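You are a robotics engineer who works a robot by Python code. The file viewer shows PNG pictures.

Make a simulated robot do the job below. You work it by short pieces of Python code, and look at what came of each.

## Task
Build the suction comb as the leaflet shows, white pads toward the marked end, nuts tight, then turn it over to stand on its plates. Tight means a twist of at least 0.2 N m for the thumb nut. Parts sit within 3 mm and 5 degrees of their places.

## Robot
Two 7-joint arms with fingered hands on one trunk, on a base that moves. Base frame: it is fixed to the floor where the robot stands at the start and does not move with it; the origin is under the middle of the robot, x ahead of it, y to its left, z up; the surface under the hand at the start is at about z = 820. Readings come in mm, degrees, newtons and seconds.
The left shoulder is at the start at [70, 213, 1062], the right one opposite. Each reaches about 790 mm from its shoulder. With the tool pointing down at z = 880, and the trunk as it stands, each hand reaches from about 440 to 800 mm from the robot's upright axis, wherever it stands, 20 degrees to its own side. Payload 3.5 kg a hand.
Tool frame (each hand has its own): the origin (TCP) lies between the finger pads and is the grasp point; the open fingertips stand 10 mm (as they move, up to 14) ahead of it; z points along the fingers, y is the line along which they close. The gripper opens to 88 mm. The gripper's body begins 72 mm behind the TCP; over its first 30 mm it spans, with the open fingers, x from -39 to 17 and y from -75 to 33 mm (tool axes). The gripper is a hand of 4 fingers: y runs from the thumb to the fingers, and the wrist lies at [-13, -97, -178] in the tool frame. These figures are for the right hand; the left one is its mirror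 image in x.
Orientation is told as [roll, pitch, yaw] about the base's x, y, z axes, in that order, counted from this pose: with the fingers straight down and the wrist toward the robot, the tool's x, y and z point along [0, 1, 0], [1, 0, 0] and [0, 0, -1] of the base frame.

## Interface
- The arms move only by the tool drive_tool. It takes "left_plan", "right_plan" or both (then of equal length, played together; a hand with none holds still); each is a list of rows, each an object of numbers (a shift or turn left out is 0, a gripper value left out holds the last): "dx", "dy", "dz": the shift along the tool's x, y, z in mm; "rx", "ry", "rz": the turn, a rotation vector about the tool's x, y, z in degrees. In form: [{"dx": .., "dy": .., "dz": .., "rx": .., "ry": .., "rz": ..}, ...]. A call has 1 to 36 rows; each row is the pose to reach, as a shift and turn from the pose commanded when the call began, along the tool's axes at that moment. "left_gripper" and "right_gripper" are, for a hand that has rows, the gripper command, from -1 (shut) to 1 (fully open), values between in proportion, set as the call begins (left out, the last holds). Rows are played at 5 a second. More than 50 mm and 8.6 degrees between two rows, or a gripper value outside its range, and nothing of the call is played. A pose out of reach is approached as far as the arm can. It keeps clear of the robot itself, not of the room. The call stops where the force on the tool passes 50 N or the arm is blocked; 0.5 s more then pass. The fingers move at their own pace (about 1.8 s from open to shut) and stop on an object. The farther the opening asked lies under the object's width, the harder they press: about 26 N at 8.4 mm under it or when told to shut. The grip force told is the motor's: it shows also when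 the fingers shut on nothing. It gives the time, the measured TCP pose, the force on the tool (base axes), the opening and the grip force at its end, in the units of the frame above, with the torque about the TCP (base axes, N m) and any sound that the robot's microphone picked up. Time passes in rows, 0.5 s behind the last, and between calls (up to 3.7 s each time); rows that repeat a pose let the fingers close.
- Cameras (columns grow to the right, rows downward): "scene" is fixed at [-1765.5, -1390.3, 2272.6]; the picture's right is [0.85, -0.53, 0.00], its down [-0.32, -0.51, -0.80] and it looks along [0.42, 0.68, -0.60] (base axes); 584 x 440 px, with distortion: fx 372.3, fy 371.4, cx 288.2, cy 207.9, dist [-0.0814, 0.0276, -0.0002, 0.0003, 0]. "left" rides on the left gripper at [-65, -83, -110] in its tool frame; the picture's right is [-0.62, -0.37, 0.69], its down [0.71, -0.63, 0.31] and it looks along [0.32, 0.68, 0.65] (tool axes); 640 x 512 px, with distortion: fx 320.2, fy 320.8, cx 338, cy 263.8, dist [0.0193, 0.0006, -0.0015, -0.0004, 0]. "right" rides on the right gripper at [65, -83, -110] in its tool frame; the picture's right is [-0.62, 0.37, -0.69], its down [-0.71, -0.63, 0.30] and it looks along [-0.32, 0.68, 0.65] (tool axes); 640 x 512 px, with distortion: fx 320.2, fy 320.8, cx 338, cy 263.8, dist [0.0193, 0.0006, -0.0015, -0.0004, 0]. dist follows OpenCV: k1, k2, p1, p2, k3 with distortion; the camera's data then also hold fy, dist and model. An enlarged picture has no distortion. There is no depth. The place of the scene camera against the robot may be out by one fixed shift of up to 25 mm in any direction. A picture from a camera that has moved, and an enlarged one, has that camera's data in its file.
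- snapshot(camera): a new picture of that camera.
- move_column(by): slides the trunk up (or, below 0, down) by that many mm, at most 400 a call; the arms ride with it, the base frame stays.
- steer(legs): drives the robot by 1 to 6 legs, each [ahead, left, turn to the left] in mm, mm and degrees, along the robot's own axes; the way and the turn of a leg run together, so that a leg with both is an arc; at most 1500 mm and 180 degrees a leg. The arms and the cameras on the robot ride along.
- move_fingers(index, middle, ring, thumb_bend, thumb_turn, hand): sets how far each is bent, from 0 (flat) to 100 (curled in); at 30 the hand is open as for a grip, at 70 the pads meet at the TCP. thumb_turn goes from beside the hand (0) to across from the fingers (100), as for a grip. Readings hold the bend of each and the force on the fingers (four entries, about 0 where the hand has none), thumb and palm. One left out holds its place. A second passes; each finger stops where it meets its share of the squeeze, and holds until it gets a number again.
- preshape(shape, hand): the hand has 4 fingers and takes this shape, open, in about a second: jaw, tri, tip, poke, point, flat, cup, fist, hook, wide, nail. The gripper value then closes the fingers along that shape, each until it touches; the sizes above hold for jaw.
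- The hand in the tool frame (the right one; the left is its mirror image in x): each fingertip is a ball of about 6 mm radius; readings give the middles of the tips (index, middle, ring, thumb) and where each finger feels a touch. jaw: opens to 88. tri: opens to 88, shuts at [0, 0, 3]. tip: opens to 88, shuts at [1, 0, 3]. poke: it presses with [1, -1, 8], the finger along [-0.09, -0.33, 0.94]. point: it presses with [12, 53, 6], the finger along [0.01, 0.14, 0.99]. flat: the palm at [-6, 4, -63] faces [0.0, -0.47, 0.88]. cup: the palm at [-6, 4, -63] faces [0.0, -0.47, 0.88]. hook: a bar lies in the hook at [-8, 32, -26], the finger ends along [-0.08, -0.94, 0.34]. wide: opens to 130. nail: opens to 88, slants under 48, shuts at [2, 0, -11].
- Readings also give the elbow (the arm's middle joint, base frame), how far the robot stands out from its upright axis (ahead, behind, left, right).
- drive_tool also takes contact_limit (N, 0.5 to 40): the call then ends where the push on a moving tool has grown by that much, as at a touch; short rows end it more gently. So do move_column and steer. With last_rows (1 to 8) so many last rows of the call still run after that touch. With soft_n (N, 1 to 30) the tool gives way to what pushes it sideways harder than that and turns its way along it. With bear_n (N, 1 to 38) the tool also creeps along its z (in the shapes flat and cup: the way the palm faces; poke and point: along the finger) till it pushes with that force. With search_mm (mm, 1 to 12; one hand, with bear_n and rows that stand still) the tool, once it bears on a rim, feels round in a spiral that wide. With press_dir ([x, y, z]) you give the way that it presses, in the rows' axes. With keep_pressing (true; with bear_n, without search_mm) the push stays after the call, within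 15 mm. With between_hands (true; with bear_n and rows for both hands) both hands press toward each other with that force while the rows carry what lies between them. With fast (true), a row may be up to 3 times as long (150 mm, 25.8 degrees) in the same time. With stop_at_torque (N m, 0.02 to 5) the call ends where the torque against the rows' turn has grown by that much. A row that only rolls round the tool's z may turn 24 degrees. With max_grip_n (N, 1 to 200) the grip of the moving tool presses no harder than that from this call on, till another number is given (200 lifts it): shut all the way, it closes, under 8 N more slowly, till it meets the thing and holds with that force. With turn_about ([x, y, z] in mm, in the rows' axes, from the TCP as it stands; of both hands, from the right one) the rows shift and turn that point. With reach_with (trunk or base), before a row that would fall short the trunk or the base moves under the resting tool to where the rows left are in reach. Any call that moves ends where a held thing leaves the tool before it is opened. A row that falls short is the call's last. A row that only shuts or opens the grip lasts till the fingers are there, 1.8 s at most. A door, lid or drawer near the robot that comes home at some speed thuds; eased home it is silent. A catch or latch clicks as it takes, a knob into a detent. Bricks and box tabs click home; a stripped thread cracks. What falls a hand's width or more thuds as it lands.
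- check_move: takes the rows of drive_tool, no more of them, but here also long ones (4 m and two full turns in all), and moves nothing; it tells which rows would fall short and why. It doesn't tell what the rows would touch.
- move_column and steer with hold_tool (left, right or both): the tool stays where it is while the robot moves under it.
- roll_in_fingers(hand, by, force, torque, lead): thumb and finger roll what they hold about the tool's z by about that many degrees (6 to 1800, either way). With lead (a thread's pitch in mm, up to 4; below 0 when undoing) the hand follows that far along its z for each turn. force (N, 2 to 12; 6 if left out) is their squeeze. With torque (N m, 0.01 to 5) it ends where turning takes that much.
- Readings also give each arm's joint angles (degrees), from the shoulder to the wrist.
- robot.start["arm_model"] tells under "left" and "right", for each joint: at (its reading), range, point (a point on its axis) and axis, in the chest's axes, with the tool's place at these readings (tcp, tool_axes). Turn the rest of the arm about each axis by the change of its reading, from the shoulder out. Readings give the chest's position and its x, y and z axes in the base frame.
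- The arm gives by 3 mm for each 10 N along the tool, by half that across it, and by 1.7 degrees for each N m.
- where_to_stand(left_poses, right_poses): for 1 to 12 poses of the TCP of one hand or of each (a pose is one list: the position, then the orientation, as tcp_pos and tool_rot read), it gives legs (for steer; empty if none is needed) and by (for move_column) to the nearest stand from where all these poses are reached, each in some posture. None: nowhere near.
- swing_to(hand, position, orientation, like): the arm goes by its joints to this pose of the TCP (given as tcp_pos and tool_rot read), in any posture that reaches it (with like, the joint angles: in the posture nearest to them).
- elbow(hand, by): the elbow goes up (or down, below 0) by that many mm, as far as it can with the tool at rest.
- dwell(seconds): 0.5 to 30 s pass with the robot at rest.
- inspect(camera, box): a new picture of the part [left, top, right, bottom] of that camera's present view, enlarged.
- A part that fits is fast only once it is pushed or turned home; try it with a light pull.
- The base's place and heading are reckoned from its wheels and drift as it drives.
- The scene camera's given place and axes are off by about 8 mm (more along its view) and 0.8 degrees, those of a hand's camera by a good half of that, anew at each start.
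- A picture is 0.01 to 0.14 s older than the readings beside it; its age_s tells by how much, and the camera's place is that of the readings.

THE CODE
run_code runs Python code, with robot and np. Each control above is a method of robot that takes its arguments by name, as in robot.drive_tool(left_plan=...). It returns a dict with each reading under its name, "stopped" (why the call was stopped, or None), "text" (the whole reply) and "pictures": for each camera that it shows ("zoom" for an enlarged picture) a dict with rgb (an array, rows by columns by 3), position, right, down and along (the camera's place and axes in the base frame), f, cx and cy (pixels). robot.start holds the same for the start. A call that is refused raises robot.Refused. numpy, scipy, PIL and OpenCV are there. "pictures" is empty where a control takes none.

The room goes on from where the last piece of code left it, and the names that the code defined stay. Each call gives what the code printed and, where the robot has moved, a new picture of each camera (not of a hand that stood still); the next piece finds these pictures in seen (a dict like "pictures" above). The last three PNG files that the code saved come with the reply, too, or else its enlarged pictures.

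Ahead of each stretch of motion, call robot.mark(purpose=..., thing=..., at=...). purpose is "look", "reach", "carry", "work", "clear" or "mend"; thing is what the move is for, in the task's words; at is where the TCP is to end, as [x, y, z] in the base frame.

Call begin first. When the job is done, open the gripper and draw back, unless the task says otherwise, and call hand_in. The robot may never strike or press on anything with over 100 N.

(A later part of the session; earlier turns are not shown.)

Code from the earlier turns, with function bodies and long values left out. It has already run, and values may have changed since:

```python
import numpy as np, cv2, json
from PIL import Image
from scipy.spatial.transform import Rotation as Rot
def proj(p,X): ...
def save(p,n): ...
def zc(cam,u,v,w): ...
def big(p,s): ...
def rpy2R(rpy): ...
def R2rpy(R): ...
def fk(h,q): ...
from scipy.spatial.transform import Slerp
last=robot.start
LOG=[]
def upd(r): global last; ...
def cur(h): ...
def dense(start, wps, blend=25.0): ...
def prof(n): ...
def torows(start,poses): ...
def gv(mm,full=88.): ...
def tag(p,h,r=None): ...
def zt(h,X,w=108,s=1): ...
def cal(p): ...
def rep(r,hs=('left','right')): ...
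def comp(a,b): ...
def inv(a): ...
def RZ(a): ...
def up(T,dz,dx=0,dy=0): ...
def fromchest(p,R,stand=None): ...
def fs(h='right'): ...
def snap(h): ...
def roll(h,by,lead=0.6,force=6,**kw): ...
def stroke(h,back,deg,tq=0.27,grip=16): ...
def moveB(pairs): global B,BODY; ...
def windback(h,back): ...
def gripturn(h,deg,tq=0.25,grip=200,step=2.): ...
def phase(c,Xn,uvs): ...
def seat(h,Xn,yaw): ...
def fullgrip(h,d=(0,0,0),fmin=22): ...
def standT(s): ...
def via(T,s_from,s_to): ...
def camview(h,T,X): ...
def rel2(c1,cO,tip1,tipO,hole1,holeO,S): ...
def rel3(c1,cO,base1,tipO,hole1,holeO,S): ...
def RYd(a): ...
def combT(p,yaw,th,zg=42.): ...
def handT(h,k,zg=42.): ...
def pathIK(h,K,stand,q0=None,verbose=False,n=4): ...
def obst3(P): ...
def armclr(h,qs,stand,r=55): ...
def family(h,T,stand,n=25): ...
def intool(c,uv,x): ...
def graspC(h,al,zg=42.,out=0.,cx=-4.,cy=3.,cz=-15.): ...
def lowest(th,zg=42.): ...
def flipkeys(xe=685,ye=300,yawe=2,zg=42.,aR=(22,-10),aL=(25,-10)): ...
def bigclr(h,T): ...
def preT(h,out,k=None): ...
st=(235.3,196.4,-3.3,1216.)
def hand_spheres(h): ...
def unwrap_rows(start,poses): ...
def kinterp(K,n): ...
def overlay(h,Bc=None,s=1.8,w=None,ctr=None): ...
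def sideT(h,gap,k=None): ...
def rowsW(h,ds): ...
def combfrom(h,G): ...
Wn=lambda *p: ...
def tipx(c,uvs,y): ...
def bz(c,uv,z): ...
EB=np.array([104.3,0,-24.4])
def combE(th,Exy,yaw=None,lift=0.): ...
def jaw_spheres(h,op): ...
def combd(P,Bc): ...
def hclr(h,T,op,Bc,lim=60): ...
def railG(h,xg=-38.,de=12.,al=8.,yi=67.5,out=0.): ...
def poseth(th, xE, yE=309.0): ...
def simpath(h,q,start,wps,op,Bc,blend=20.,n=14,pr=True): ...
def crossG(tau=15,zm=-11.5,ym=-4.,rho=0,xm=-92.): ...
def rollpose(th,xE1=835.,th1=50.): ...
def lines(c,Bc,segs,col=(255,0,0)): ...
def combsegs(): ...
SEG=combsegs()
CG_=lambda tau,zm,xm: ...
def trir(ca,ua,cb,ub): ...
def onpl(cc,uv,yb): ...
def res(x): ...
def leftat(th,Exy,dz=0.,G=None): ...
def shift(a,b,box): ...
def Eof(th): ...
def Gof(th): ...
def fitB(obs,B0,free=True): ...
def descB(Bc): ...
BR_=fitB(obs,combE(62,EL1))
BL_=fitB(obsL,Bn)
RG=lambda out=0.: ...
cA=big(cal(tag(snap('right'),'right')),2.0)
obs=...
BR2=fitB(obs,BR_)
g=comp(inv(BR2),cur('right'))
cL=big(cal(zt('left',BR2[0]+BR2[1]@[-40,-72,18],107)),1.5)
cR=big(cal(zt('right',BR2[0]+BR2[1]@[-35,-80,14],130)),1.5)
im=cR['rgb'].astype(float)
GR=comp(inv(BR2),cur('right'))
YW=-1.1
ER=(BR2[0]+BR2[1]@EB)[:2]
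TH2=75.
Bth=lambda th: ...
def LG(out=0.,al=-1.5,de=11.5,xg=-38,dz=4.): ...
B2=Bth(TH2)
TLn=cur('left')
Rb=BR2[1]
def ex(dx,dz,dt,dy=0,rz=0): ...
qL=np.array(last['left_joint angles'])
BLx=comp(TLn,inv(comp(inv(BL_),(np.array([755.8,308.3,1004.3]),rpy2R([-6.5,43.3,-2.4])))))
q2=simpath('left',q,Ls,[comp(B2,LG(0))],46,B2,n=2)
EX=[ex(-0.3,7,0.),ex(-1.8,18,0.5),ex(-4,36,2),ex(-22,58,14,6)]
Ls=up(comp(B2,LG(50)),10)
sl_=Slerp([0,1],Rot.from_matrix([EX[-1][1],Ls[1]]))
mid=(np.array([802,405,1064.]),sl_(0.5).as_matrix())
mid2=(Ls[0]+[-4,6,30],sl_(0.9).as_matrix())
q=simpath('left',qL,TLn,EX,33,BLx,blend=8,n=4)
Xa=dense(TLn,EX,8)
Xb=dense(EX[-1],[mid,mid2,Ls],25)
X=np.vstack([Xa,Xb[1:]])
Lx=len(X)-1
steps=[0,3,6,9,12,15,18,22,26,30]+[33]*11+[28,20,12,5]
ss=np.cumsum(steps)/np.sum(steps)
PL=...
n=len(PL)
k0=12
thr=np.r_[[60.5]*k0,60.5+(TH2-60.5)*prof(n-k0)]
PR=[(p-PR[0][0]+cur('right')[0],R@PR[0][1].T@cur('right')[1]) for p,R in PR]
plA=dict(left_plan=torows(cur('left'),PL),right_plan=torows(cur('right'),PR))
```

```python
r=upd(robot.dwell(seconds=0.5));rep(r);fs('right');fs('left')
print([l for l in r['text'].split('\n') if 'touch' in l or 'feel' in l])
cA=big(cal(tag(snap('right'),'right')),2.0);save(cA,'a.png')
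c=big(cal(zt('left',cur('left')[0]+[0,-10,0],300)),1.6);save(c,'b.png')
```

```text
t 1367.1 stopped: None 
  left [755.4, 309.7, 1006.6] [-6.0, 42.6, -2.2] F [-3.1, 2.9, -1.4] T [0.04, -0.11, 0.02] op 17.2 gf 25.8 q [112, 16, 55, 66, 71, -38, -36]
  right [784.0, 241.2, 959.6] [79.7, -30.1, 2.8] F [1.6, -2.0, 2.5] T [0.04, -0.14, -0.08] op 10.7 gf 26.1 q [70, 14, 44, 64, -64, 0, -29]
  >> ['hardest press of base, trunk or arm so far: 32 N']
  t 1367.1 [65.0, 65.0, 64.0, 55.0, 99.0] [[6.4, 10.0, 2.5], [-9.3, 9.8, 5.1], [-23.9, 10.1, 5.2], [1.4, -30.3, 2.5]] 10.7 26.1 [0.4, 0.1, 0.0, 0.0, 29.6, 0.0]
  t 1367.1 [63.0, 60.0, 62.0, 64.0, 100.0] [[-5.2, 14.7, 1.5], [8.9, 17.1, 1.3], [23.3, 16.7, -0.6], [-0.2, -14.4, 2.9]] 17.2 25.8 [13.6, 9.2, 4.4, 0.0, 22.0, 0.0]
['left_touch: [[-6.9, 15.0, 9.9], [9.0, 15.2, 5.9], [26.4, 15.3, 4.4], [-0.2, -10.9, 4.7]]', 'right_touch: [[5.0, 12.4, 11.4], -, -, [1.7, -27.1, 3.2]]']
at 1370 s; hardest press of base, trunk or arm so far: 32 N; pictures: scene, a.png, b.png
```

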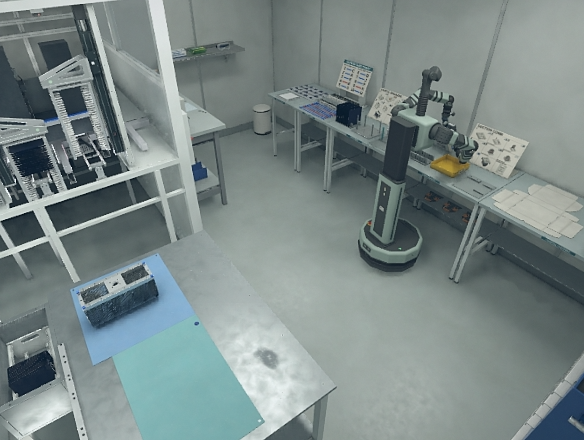

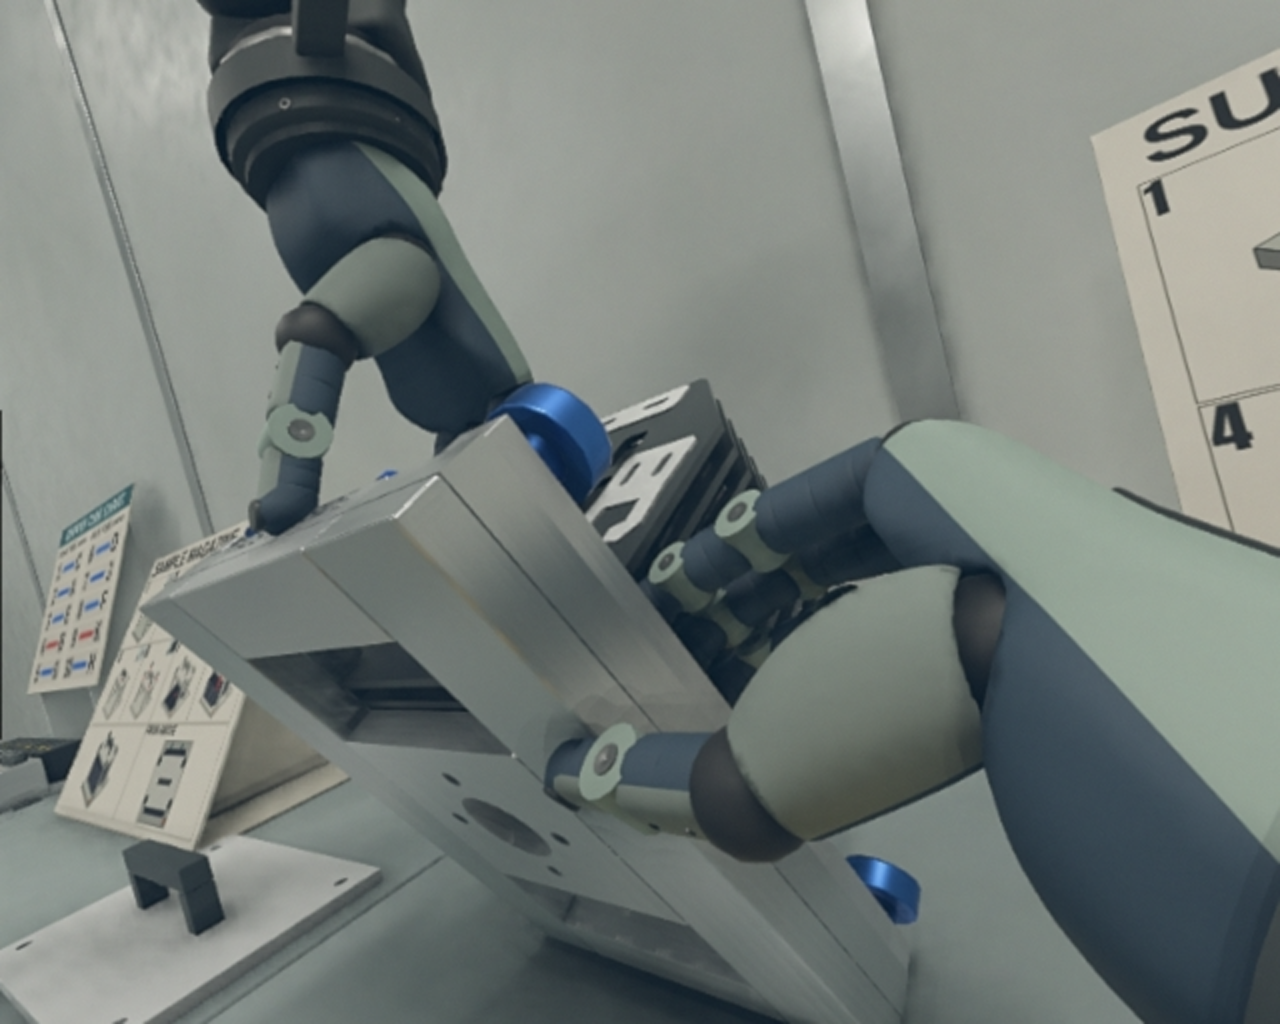

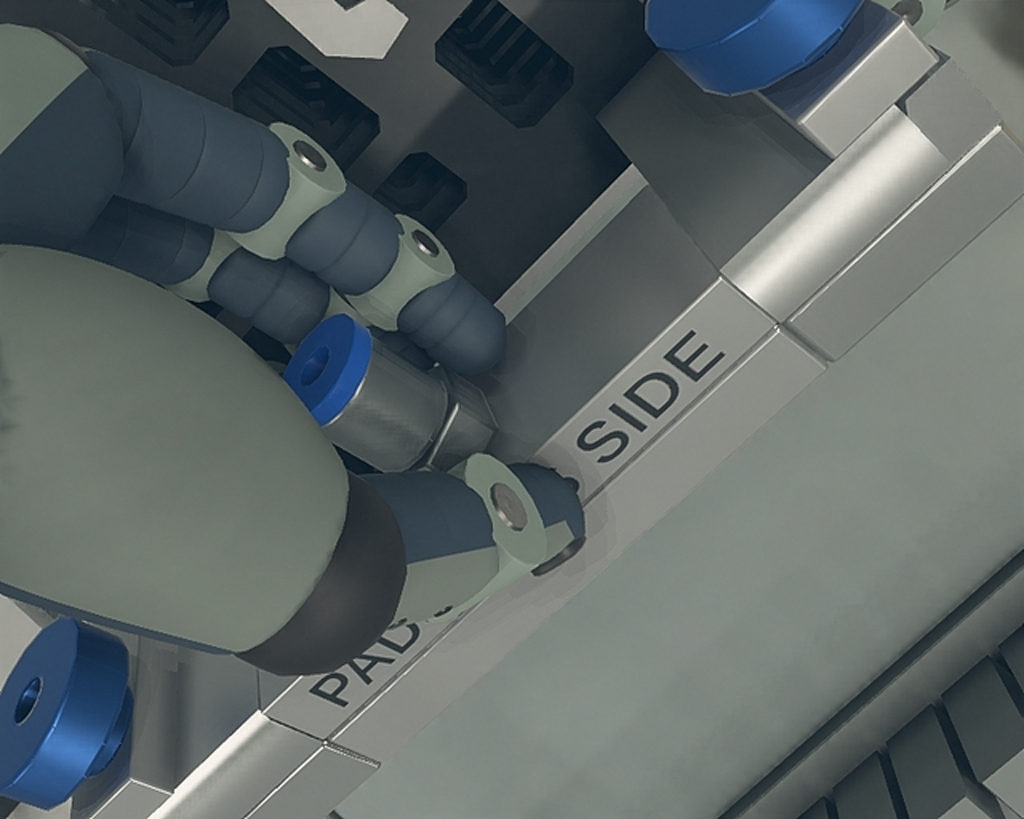

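```python
robot.mark(purpose='reach',thing='left rail of the suction comb',at=[float(x) for x in comp(B2,LG(0))[0].round()])
r=upd(robot.drive_tool(**plA,left_gripper=gv(33)));rep(r);fs('right');fs('left');print(last['left_elbow'])
cA=big(cal(tag(snap('right'),'right')),2.0);save(lines(cA,B2,SEG),'a.png')
c=big(cal(tag(snap('left'),'left')),2.0);save(lines(c,B2,SEG),'b.png')
```

```text
t 1379.5 stopped: None HEARD pop
  left [815.5, 435.7, 986.7] [-78.8, -15.6, 0.3] F [-0.2, 0.7, 0.0] T [0.01, 0.03, 0.02] op 33.1 gf 0.1 q [62, 61, 76, 70, -42, -37, -19]
  right [821.4, 239.7, 967.0] [80.8, -15.8, 2.3] F [1.1, -3.8, 5.4] T [0.0, -0.08, -0.03] op 10.7 gf 26.1 q [74, 15, 47, 63, -52, -1, -13]
  >> ['hardest press of base, trunk or arm so far: 32 N']
  t 1379.5 [66.0, 67.0, 65.0, 55.0, 98.0] [[6.6, 9.4, 4.3], [-9.4, 8.9, 3.7], [-24.3, 9.5, 3.3], [3.3, -30.7, 3.2]] 10.7 26.1 [0.7, 0.1, 0.0, 0.0, 29.3, 0.0]
  t 1379.5 [55.0, 55.0, 55.0, 53.0, 100.0] [[-5.0, 22.1, 3.7], [9.1, 21.7, 3.8], [23.1, 22.9, -0.3], [-0.3, -23.2, 1.4]] 33.1 0.1 [0.1, 0.0, 0.0, 0.0, 0.0, 0.0]
[474.8, 641.4, 1127.8]
at 1382 s; hardest press of base, trunk or arm so far: 32 N; pictures: scene, right, left, a.png, b.png
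```

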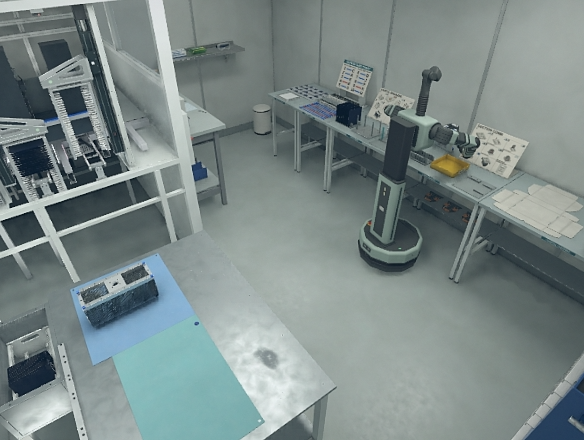

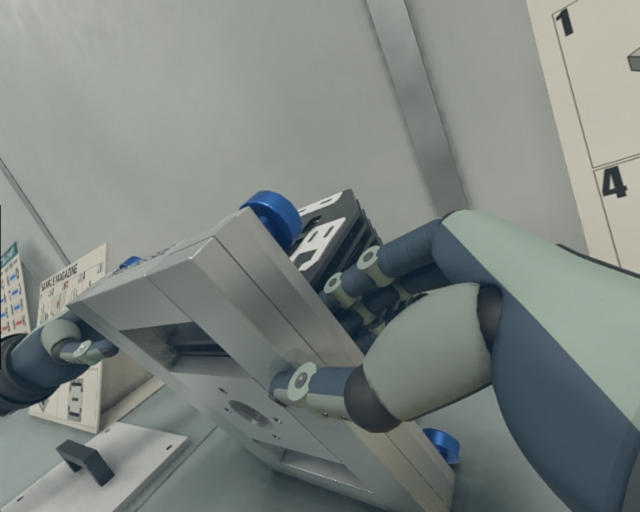

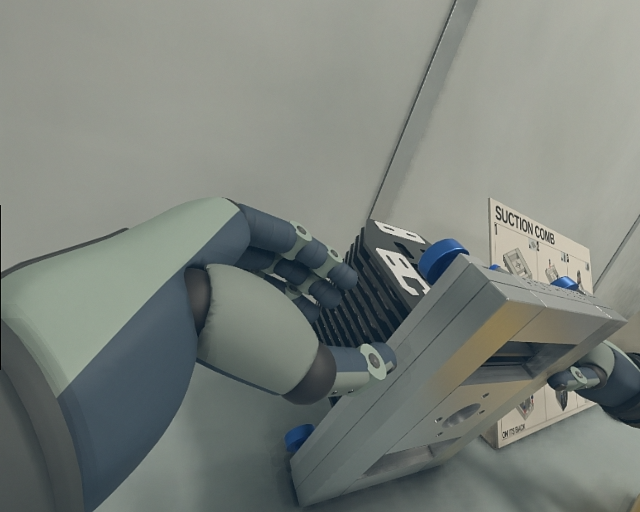

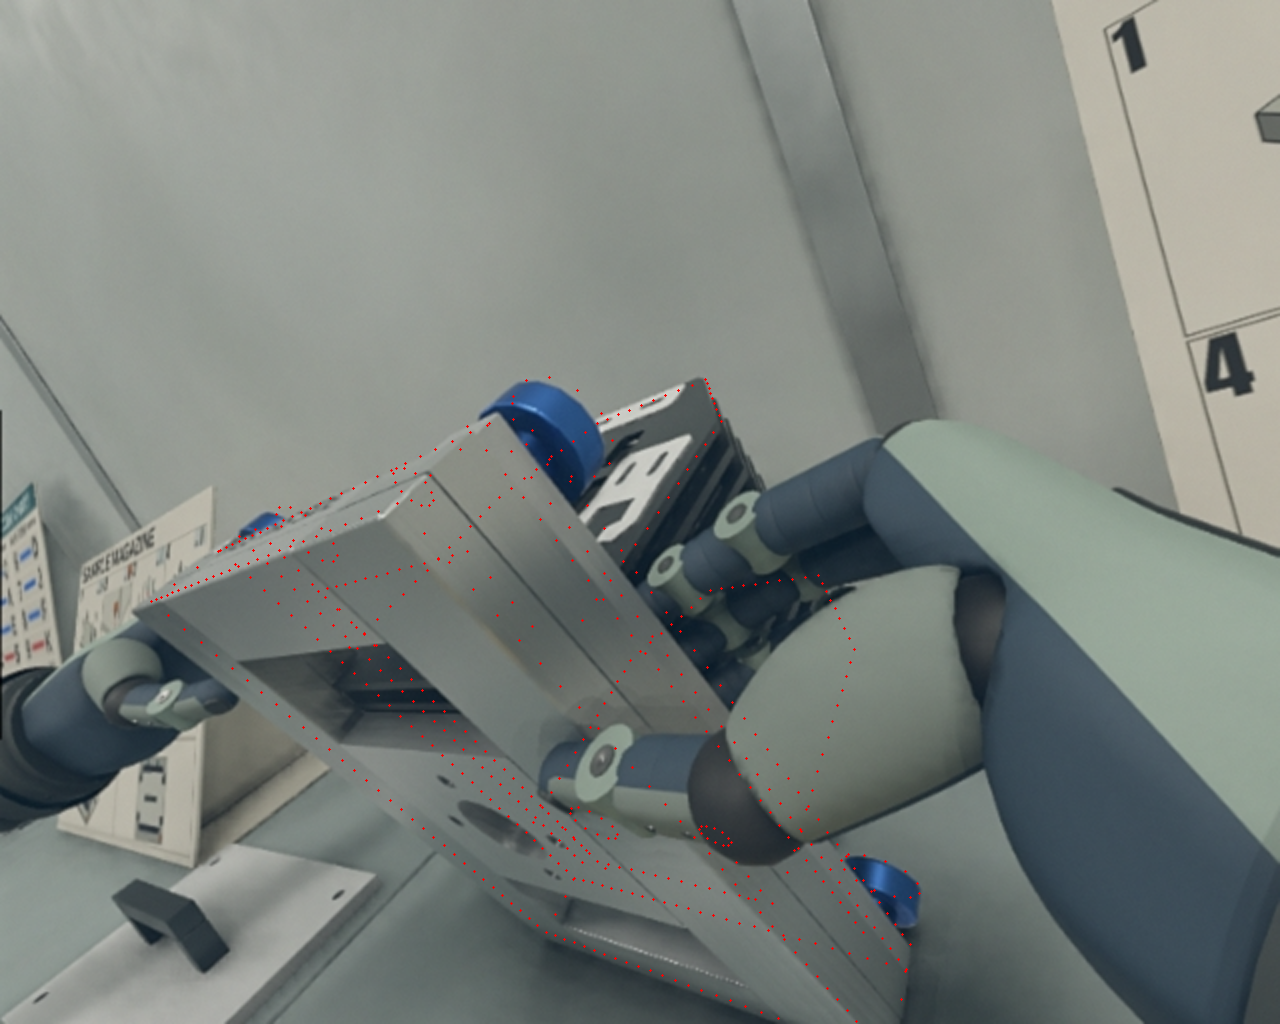

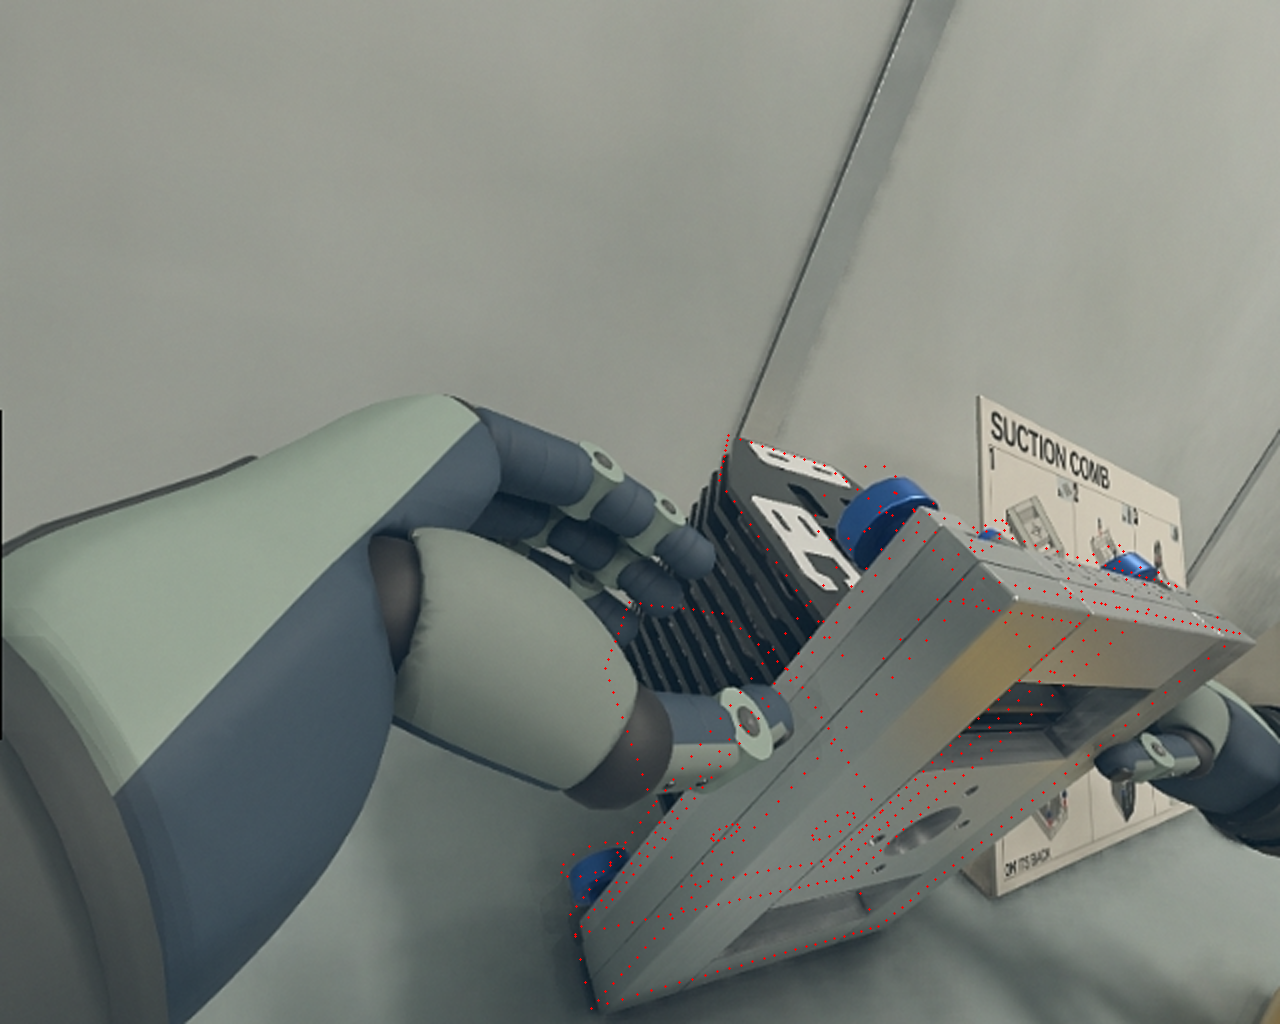

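```python
print(r['text'][:600]);print([l for l in r['text'].split('\n') if 'heard' in l or 'touch' in l])
cZ=big(cal(zt('left',B2[0]+B2[1]@[-92,20,20],150)),1.8);save(cZ,'a.png')
cY=big(cal(zt('left',B2[0]+B2[1]@[-10,62,70],190)),1.8);im=cY['rgb'].astype(float);save(np.clip((im/255)**0.6*255,0,255).astype(np.uint8),'b.png')
z=zc('scene',*proj(snap('scene'),[820,309,950]),98);save(big(z,1.6),'c.png')
```

```text
time_s: 1379.5
left_tcp_pos: [815.5, 435.7, 986.7]
left_tool_rot: [-78.8, -15.6, 0.3]
left_wrist_force: [-0.2, 0.7, 0.0]
left_torque: [0.01, 0.03, 0.02]
left_opening: 33.1
left_finger_force: 0.1
left_shape: jaw
left_bend: [55.0, 55.0, 55.0, 53.0, 100.0]
left_finger forces: [0.1, 0.0, 0.0, 0.0, 0.0, 0.0]
left_fingertips: [[-5.0, 22.1, 3.7], [9.1, 21.7, 3.8], [23.1, 22.9, -0.3], [-0.3, -23.2, 1.4]]
left_joint angles: [61.5, 60.8, 75.8, 69.7, -42.3, -37.4, -18.9]
left_elbow: [474.8, 641.4, 1127.8]
right_tcp_pos: [821.4, 239.7, 967.0]
right_tool_rot: [80.8, -15.8, 2.3]
right_wrist_force: [1.1, -3.
['right_touch: [[5.7, 9.8, 11.3], -, -, [3.7, -28.1, 1.6]]', 'heard: pop']
at 1388 s; hardest press of base, trunk or arm so far: 32 N; pictures: a.png, b.png, c.png
```

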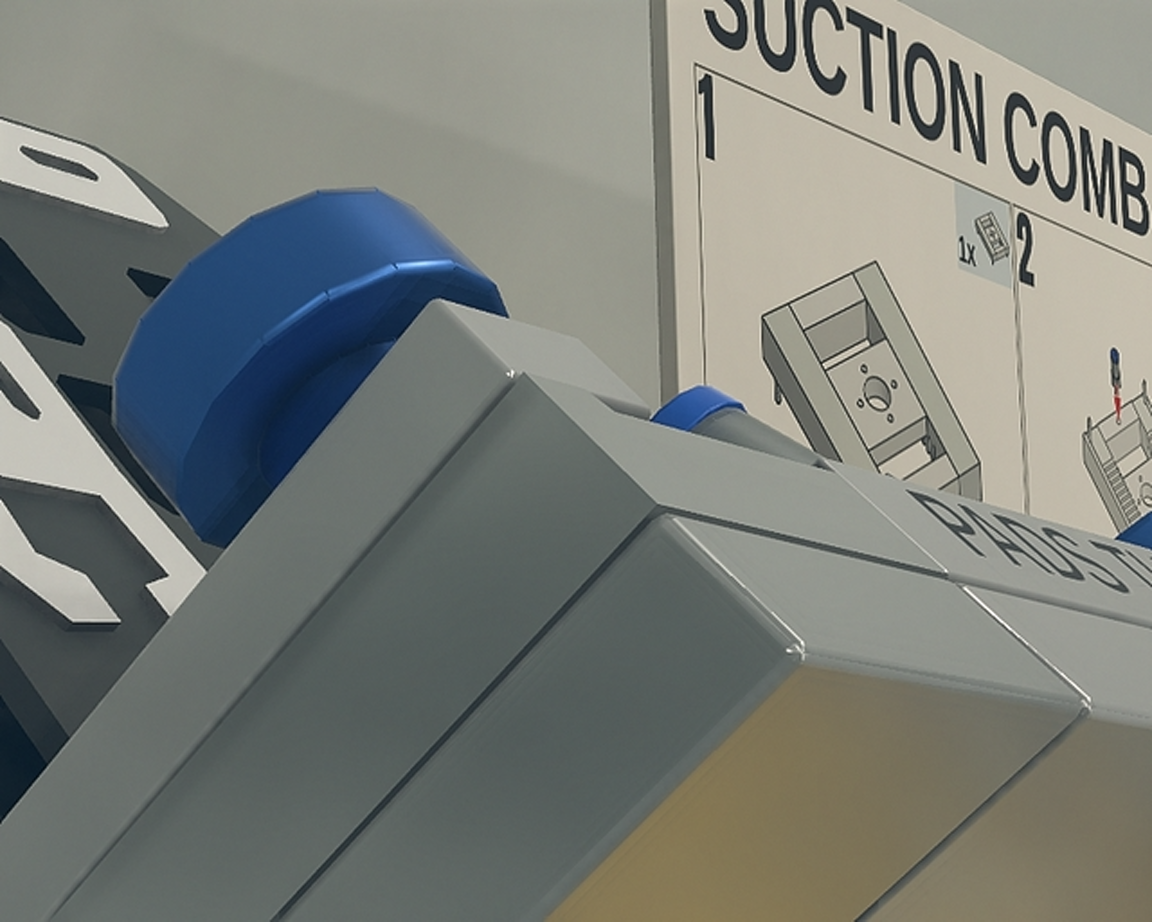

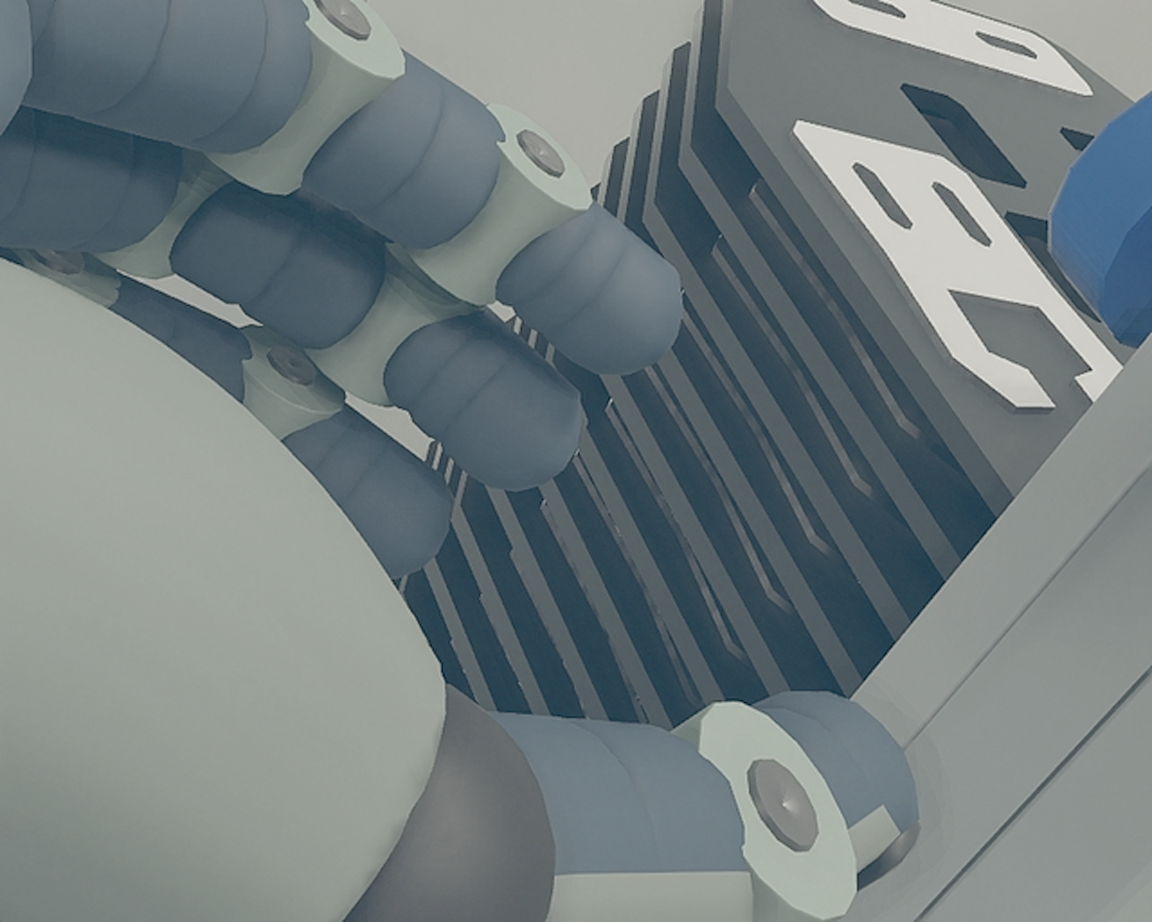

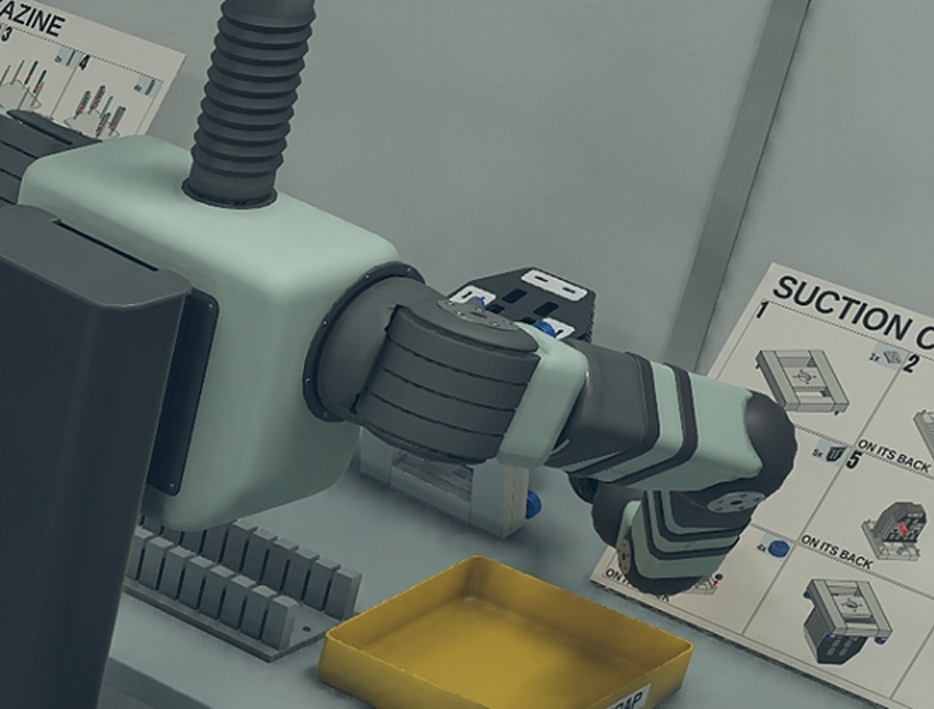

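```python
print([(r_['time_s'],r_['heard']) for r_ in LOG if 'heard' in r_])
obs=[(cZ,(-104.3,80,7.3),(437,298)),(cZ,(-104.3,80,0),(514,373)),(cZ,(-104.3,80,-24.4),(797,657)),(cZ,(-104.3,43.5,-24.4),(1088,709)),(cZ,(-104.3,43.5,0),(825,459)),(cZ,(-104.3,64,7.3),(577,337)),
 (c,(-104.3,-80,-24.4),(1255,641)),(c,(104.3,80,-24.4),(604,1011)),(c,(0,0,-24.4),(922,831)),(c,(104.3,-80,-24.4),(884,928)),(c,(-54.3,32.5,137),(738,438))]
BL3=fitB(obs,B2)
S2=[]
for z in(25,21.5):
    for a in np.arange(0,360,10): p=(-91.9+7*np.cos(np.radians(a)),7*np.sin(np.radians(a)),z);S2.append((p,p))
cF=big(cal(zt('left',BL3[0]+BL3[1]@[-92,0,20],107)),1.8);save(lines(cF,BL3,SEG+S2),'a.png')
obsR=[(cA,(-104.3,-80,-24.4),(381,517)),(cA,(-104.3,80,-24.4),(133,610)),(cA,(-104.3,-43.5,-24.4),(295,555)),(cA,(-104.3,-80,7.3),(496,414)),(cA,(-54.3,-32.5,137),(703,379)),(cA,(-79.6,43.5,-24.4),(238,661)),(cA,(-79.6,-43.5,-24.4),(386,644)),(cA,(0,0,-24.4),(503,830))]
BR3=fitB(obsR,B2)
cG=big(cal(zt('right',BR3[0]+BR3[1]@[-92,0,20],160)),1.8);save(lines(cG,BR3,SEG+S2),'b.png')
g=comp(inv(BR3),cur('right'));print(g[0],[(g[0]+g[1]@np.array(t)).round(1).tolist() for t in last['right_fingertips']])
```

```text
[(20.2, 'snap'), (42.6, 'snap'), (118.6, 'snap'), (150.7, 'snap'), (184.1, 'snap'), (224.9, 'snap'), (263.2, 'snap'), (301.5, 'snap'), (328.0, 'snap'), (354.1, 'snap'), (378.7, 'snap'), (406.4, 'snap'), (430.5, 'snap'), (456.9, 'snap'), (1282.5, 'pop'), (1379.5, 'pop')]
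res mrad [ 0.8  0.9 -0.7 -0.1 -0.3 -1.4  1.7 -0.2 -4.8 -1.2  1.3  2.1 -0.1  3.2
 -1.1  3.1  1.7 -3.2  0.8 -2.2  1.9 -1.9]
centre [830.1 311.7 927.2] theta 74.1 yaw -0.4 roll -0.0 edge [[834.6, 231.6, 820.2], [835.8, 391.6, 820.2]]
res mrad [ 1.   4.5  3.1  3.  -7.3 -1.4  8.6 -2.8 -5.2  0.6  3.8 -1.5 -4.2 -2.8
 -1.1  0.3]
centre [830.2 314.9 927.1] theta 74.3 yaw -0.8 roll 0.0 edge [[833.9, 235.0, 820.0], [836.1, 395.0, 820.1]]
[-40.57 -75.33   3.39] [[-46.5, -69.6, 12.5], [-30.7, -72.6, 12.2], [-16.1, -75.1, 12.9], [-43.3, -73.3, -27.5]]
at 1392 s; hardest press of base, trunk or arm so far: 32 N; pictures: a.png, b.png
```

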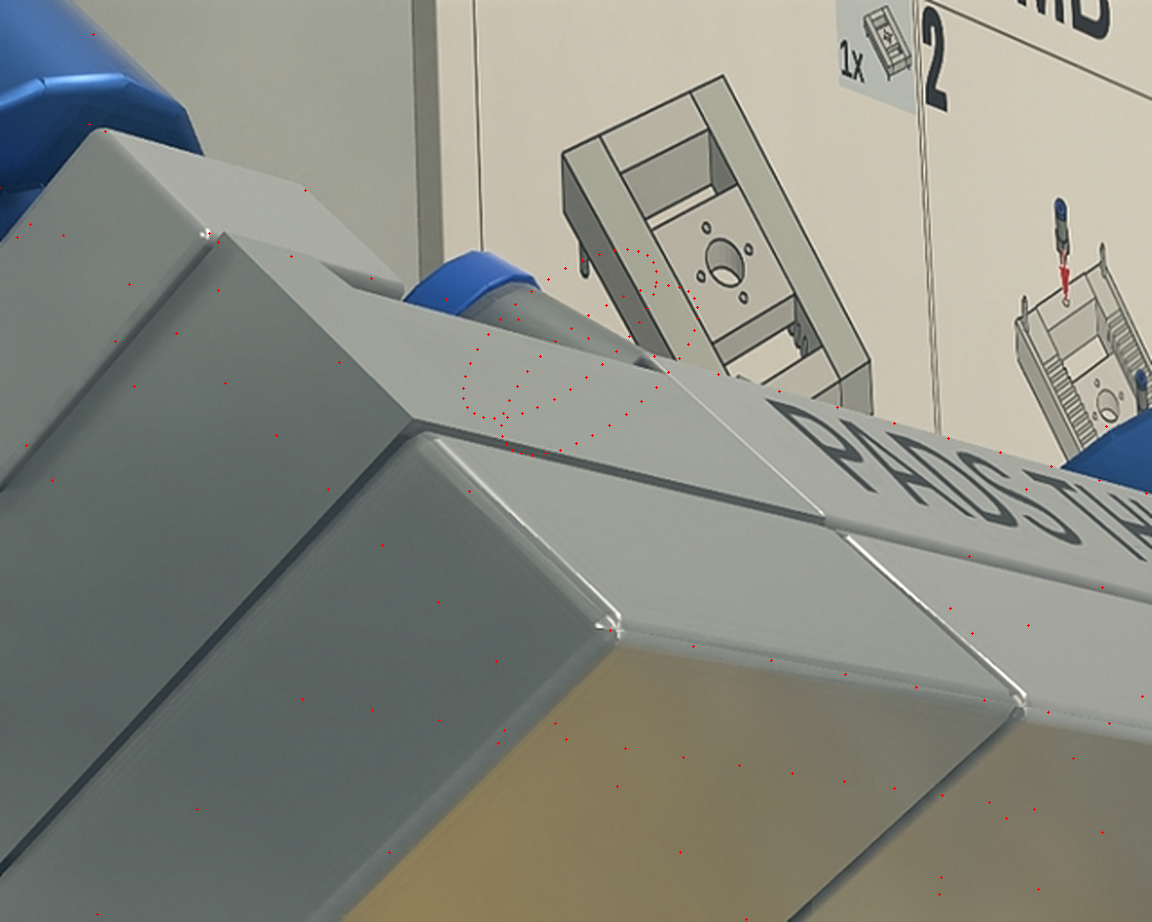

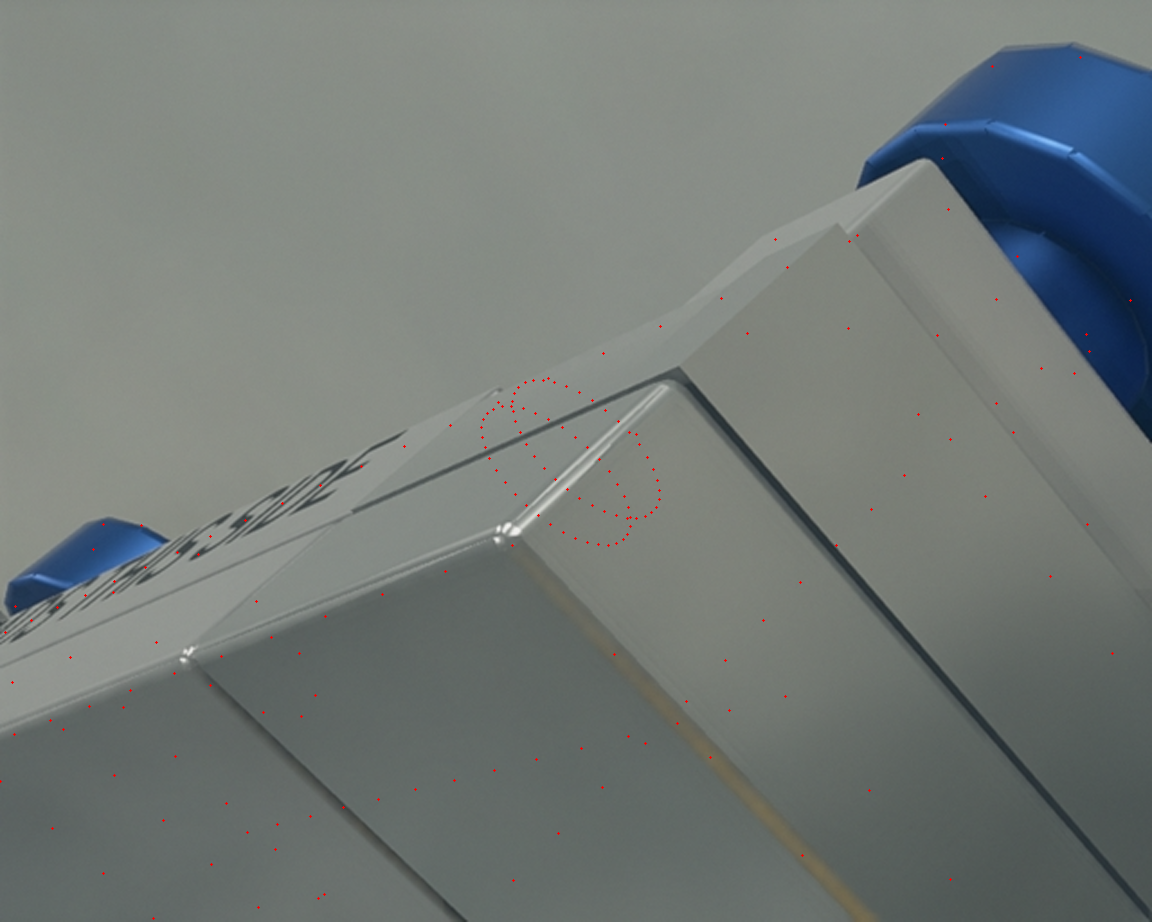

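```python
import os,glob
fl=sorted(glob.glob('**/*.png',recursive=True),key=os.path.getmtime);print(len(fl),os.getcwd());print(fl[:70])
for r_ in LOG[:24]:
    print(r_['time_s'],r_.get('heard'),r_.get('stopped'),*[(h,r_[h+'_shape'],r_[h+'_tcp_pos'],r_[h+'_wrist_force'],r_[h+'_opening'],r_[h+'_finger_force']) for h in('left','right') if h+'_shape' in r_])
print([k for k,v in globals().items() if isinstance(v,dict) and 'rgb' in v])
```

```text
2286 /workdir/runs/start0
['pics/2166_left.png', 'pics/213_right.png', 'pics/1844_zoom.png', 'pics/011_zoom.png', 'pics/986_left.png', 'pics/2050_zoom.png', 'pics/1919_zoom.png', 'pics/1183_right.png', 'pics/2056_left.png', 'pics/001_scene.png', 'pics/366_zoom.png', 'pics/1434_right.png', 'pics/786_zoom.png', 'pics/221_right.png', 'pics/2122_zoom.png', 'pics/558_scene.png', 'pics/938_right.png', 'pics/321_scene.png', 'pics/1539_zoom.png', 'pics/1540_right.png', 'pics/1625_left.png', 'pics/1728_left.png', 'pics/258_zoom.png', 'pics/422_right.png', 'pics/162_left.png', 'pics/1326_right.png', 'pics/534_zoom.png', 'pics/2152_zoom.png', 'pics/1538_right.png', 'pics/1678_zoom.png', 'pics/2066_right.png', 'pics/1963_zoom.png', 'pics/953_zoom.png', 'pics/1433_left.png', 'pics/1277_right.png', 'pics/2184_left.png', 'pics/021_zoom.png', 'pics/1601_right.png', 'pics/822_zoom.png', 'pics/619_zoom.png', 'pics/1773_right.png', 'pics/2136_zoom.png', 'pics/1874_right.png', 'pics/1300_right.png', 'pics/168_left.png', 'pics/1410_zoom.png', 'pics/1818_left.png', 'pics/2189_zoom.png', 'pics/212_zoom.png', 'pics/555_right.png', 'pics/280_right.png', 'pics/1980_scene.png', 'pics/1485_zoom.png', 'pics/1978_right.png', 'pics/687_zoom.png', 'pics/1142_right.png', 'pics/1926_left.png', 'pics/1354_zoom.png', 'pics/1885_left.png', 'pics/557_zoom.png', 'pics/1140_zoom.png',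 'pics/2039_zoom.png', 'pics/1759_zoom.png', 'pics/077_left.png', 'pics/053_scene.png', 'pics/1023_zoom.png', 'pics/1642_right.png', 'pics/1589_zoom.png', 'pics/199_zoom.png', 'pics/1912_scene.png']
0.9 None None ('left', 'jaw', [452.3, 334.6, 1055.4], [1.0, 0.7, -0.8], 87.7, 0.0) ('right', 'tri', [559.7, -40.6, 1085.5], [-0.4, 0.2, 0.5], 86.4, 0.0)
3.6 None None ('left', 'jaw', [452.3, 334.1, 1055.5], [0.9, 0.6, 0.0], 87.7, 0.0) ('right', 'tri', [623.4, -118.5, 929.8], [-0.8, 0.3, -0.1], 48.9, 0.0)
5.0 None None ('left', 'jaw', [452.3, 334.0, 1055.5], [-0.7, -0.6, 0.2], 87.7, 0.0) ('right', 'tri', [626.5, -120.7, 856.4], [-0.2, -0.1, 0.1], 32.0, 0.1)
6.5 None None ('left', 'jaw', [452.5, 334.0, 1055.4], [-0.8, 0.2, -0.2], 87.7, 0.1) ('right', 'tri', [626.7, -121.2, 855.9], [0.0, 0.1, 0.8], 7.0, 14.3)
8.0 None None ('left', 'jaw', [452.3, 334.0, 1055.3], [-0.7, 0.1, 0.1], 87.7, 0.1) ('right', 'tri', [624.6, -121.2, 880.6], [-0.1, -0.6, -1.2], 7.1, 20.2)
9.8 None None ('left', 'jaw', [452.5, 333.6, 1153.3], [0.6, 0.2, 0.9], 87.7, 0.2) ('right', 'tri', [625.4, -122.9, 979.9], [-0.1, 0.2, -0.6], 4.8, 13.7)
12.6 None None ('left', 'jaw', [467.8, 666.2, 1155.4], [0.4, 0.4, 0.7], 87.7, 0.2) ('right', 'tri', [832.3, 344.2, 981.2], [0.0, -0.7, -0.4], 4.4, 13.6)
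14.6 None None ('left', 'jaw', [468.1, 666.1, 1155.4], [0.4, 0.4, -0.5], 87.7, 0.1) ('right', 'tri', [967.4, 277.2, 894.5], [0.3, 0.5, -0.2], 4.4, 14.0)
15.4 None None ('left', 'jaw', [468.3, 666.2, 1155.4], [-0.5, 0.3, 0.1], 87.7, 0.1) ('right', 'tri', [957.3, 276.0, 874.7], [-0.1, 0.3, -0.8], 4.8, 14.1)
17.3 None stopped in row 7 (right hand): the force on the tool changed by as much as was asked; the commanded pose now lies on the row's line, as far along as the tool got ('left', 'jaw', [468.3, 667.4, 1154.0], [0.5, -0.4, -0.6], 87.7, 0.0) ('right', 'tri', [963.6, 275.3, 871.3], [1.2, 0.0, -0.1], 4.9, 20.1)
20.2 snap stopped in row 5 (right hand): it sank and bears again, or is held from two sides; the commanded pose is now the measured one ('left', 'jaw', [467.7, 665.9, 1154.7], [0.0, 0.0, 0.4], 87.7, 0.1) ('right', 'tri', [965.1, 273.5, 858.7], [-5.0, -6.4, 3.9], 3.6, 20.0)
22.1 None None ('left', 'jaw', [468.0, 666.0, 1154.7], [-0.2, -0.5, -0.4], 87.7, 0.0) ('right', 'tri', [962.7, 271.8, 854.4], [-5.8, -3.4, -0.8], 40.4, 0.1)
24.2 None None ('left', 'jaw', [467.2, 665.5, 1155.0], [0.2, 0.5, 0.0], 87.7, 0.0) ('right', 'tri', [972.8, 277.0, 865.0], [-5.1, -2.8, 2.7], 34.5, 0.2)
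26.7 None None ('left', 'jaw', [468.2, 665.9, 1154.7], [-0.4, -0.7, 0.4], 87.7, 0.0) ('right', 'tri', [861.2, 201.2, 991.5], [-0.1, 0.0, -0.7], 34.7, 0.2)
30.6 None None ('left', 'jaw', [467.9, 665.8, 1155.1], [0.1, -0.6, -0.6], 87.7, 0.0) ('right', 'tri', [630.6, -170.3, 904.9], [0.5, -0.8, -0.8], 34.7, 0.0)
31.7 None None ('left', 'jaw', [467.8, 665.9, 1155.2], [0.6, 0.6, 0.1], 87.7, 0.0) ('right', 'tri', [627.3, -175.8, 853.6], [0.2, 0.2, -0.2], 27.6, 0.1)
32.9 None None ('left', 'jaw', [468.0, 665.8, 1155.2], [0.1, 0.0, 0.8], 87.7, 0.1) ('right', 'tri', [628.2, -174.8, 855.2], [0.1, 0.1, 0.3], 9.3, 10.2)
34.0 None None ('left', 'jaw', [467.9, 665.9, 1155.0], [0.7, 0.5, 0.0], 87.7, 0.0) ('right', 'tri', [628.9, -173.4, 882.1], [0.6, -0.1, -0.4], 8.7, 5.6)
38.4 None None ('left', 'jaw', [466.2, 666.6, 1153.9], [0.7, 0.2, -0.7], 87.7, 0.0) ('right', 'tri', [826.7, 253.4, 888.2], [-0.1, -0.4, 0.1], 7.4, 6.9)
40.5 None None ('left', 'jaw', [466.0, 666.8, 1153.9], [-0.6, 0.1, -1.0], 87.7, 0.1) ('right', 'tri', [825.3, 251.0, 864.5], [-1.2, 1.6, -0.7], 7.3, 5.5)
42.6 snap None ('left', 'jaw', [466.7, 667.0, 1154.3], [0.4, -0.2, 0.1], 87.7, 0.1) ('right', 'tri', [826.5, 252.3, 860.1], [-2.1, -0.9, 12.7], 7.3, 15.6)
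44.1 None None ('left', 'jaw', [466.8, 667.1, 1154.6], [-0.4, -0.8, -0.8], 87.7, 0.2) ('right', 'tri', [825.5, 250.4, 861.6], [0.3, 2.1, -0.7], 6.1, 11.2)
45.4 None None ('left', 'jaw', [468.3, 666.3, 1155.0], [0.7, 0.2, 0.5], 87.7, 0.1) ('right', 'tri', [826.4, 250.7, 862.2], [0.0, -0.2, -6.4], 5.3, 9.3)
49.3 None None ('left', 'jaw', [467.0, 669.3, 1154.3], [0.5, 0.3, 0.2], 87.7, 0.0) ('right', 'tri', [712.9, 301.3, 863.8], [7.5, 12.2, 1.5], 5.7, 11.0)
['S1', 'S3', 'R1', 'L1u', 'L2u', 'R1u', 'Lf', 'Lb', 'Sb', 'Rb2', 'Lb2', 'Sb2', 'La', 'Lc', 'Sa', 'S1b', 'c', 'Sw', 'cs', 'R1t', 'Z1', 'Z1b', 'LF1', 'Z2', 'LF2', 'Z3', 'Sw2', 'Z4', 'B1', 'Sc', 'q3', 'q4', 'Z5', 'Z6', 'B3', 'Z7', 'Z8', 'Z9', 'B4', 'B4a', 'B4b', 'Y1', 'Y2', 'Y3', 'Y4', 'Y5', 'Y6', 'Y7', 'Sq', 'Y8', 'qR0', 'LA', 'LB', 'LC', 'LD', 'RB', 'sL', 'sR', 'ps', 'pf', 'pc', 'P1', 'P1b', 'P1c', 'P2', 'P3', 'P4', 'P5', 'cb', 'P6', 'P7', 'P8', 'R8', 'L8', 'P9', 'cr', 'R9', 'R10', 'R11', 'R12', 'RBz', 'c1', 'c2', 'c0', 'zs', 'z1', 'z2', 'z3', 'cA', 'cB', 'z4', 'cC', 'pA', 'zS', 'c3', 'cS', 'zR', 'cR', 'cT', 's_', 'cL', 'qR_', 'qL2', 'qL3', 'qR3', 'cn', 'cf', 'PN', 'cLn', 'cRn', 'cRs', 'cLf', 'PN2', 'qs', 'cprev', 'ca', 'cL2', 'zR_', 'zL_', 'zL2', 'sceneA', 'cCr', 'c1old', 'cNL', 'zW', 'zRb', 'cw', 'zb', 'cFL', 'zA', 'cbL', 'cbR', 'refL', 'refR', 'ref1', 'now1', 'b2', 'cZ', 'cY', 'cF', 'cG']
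at 1392 s; hardest press of base, trunk or arm so far: 32 N; pictures: none, as the robot has not moved
```

```python
fl=sorted(glob.glob('pics/*.png'),key=lambda s:int(os.path.basename(s).split('_')[0]))
def sheet(fs_,cols=6,w=260):
    ims=[]
    for f in fs_:
        im=np.array(Image.open(f).convert('RGB'));im=cv2.resize(im,(w,int(w*0.8)),interpolation=cv2.INTER_AREA);cv2.putText(im,os.path.basename(f)[:-4],(3,14),0,0.5,(255,0,0),1);ims.append(im)
    while len(ims)%cols: ims.append(np.zeros_like(ims[0]))
    return np.vstack([np.hstack(ims[i:i+cols]) for i in range(0,len(ims),cols)])
sel=[f for f in fl[20:130] if 'zoom' in f];print(len(sel))
save(sheet(sel[:30]),'a.png');save(sheet(sel[30:60]),'b.png')
```

```text
44
at 1392 s; hardest press of base, trunk or arm so far: 32 N; pictures: a.png, b.png
```

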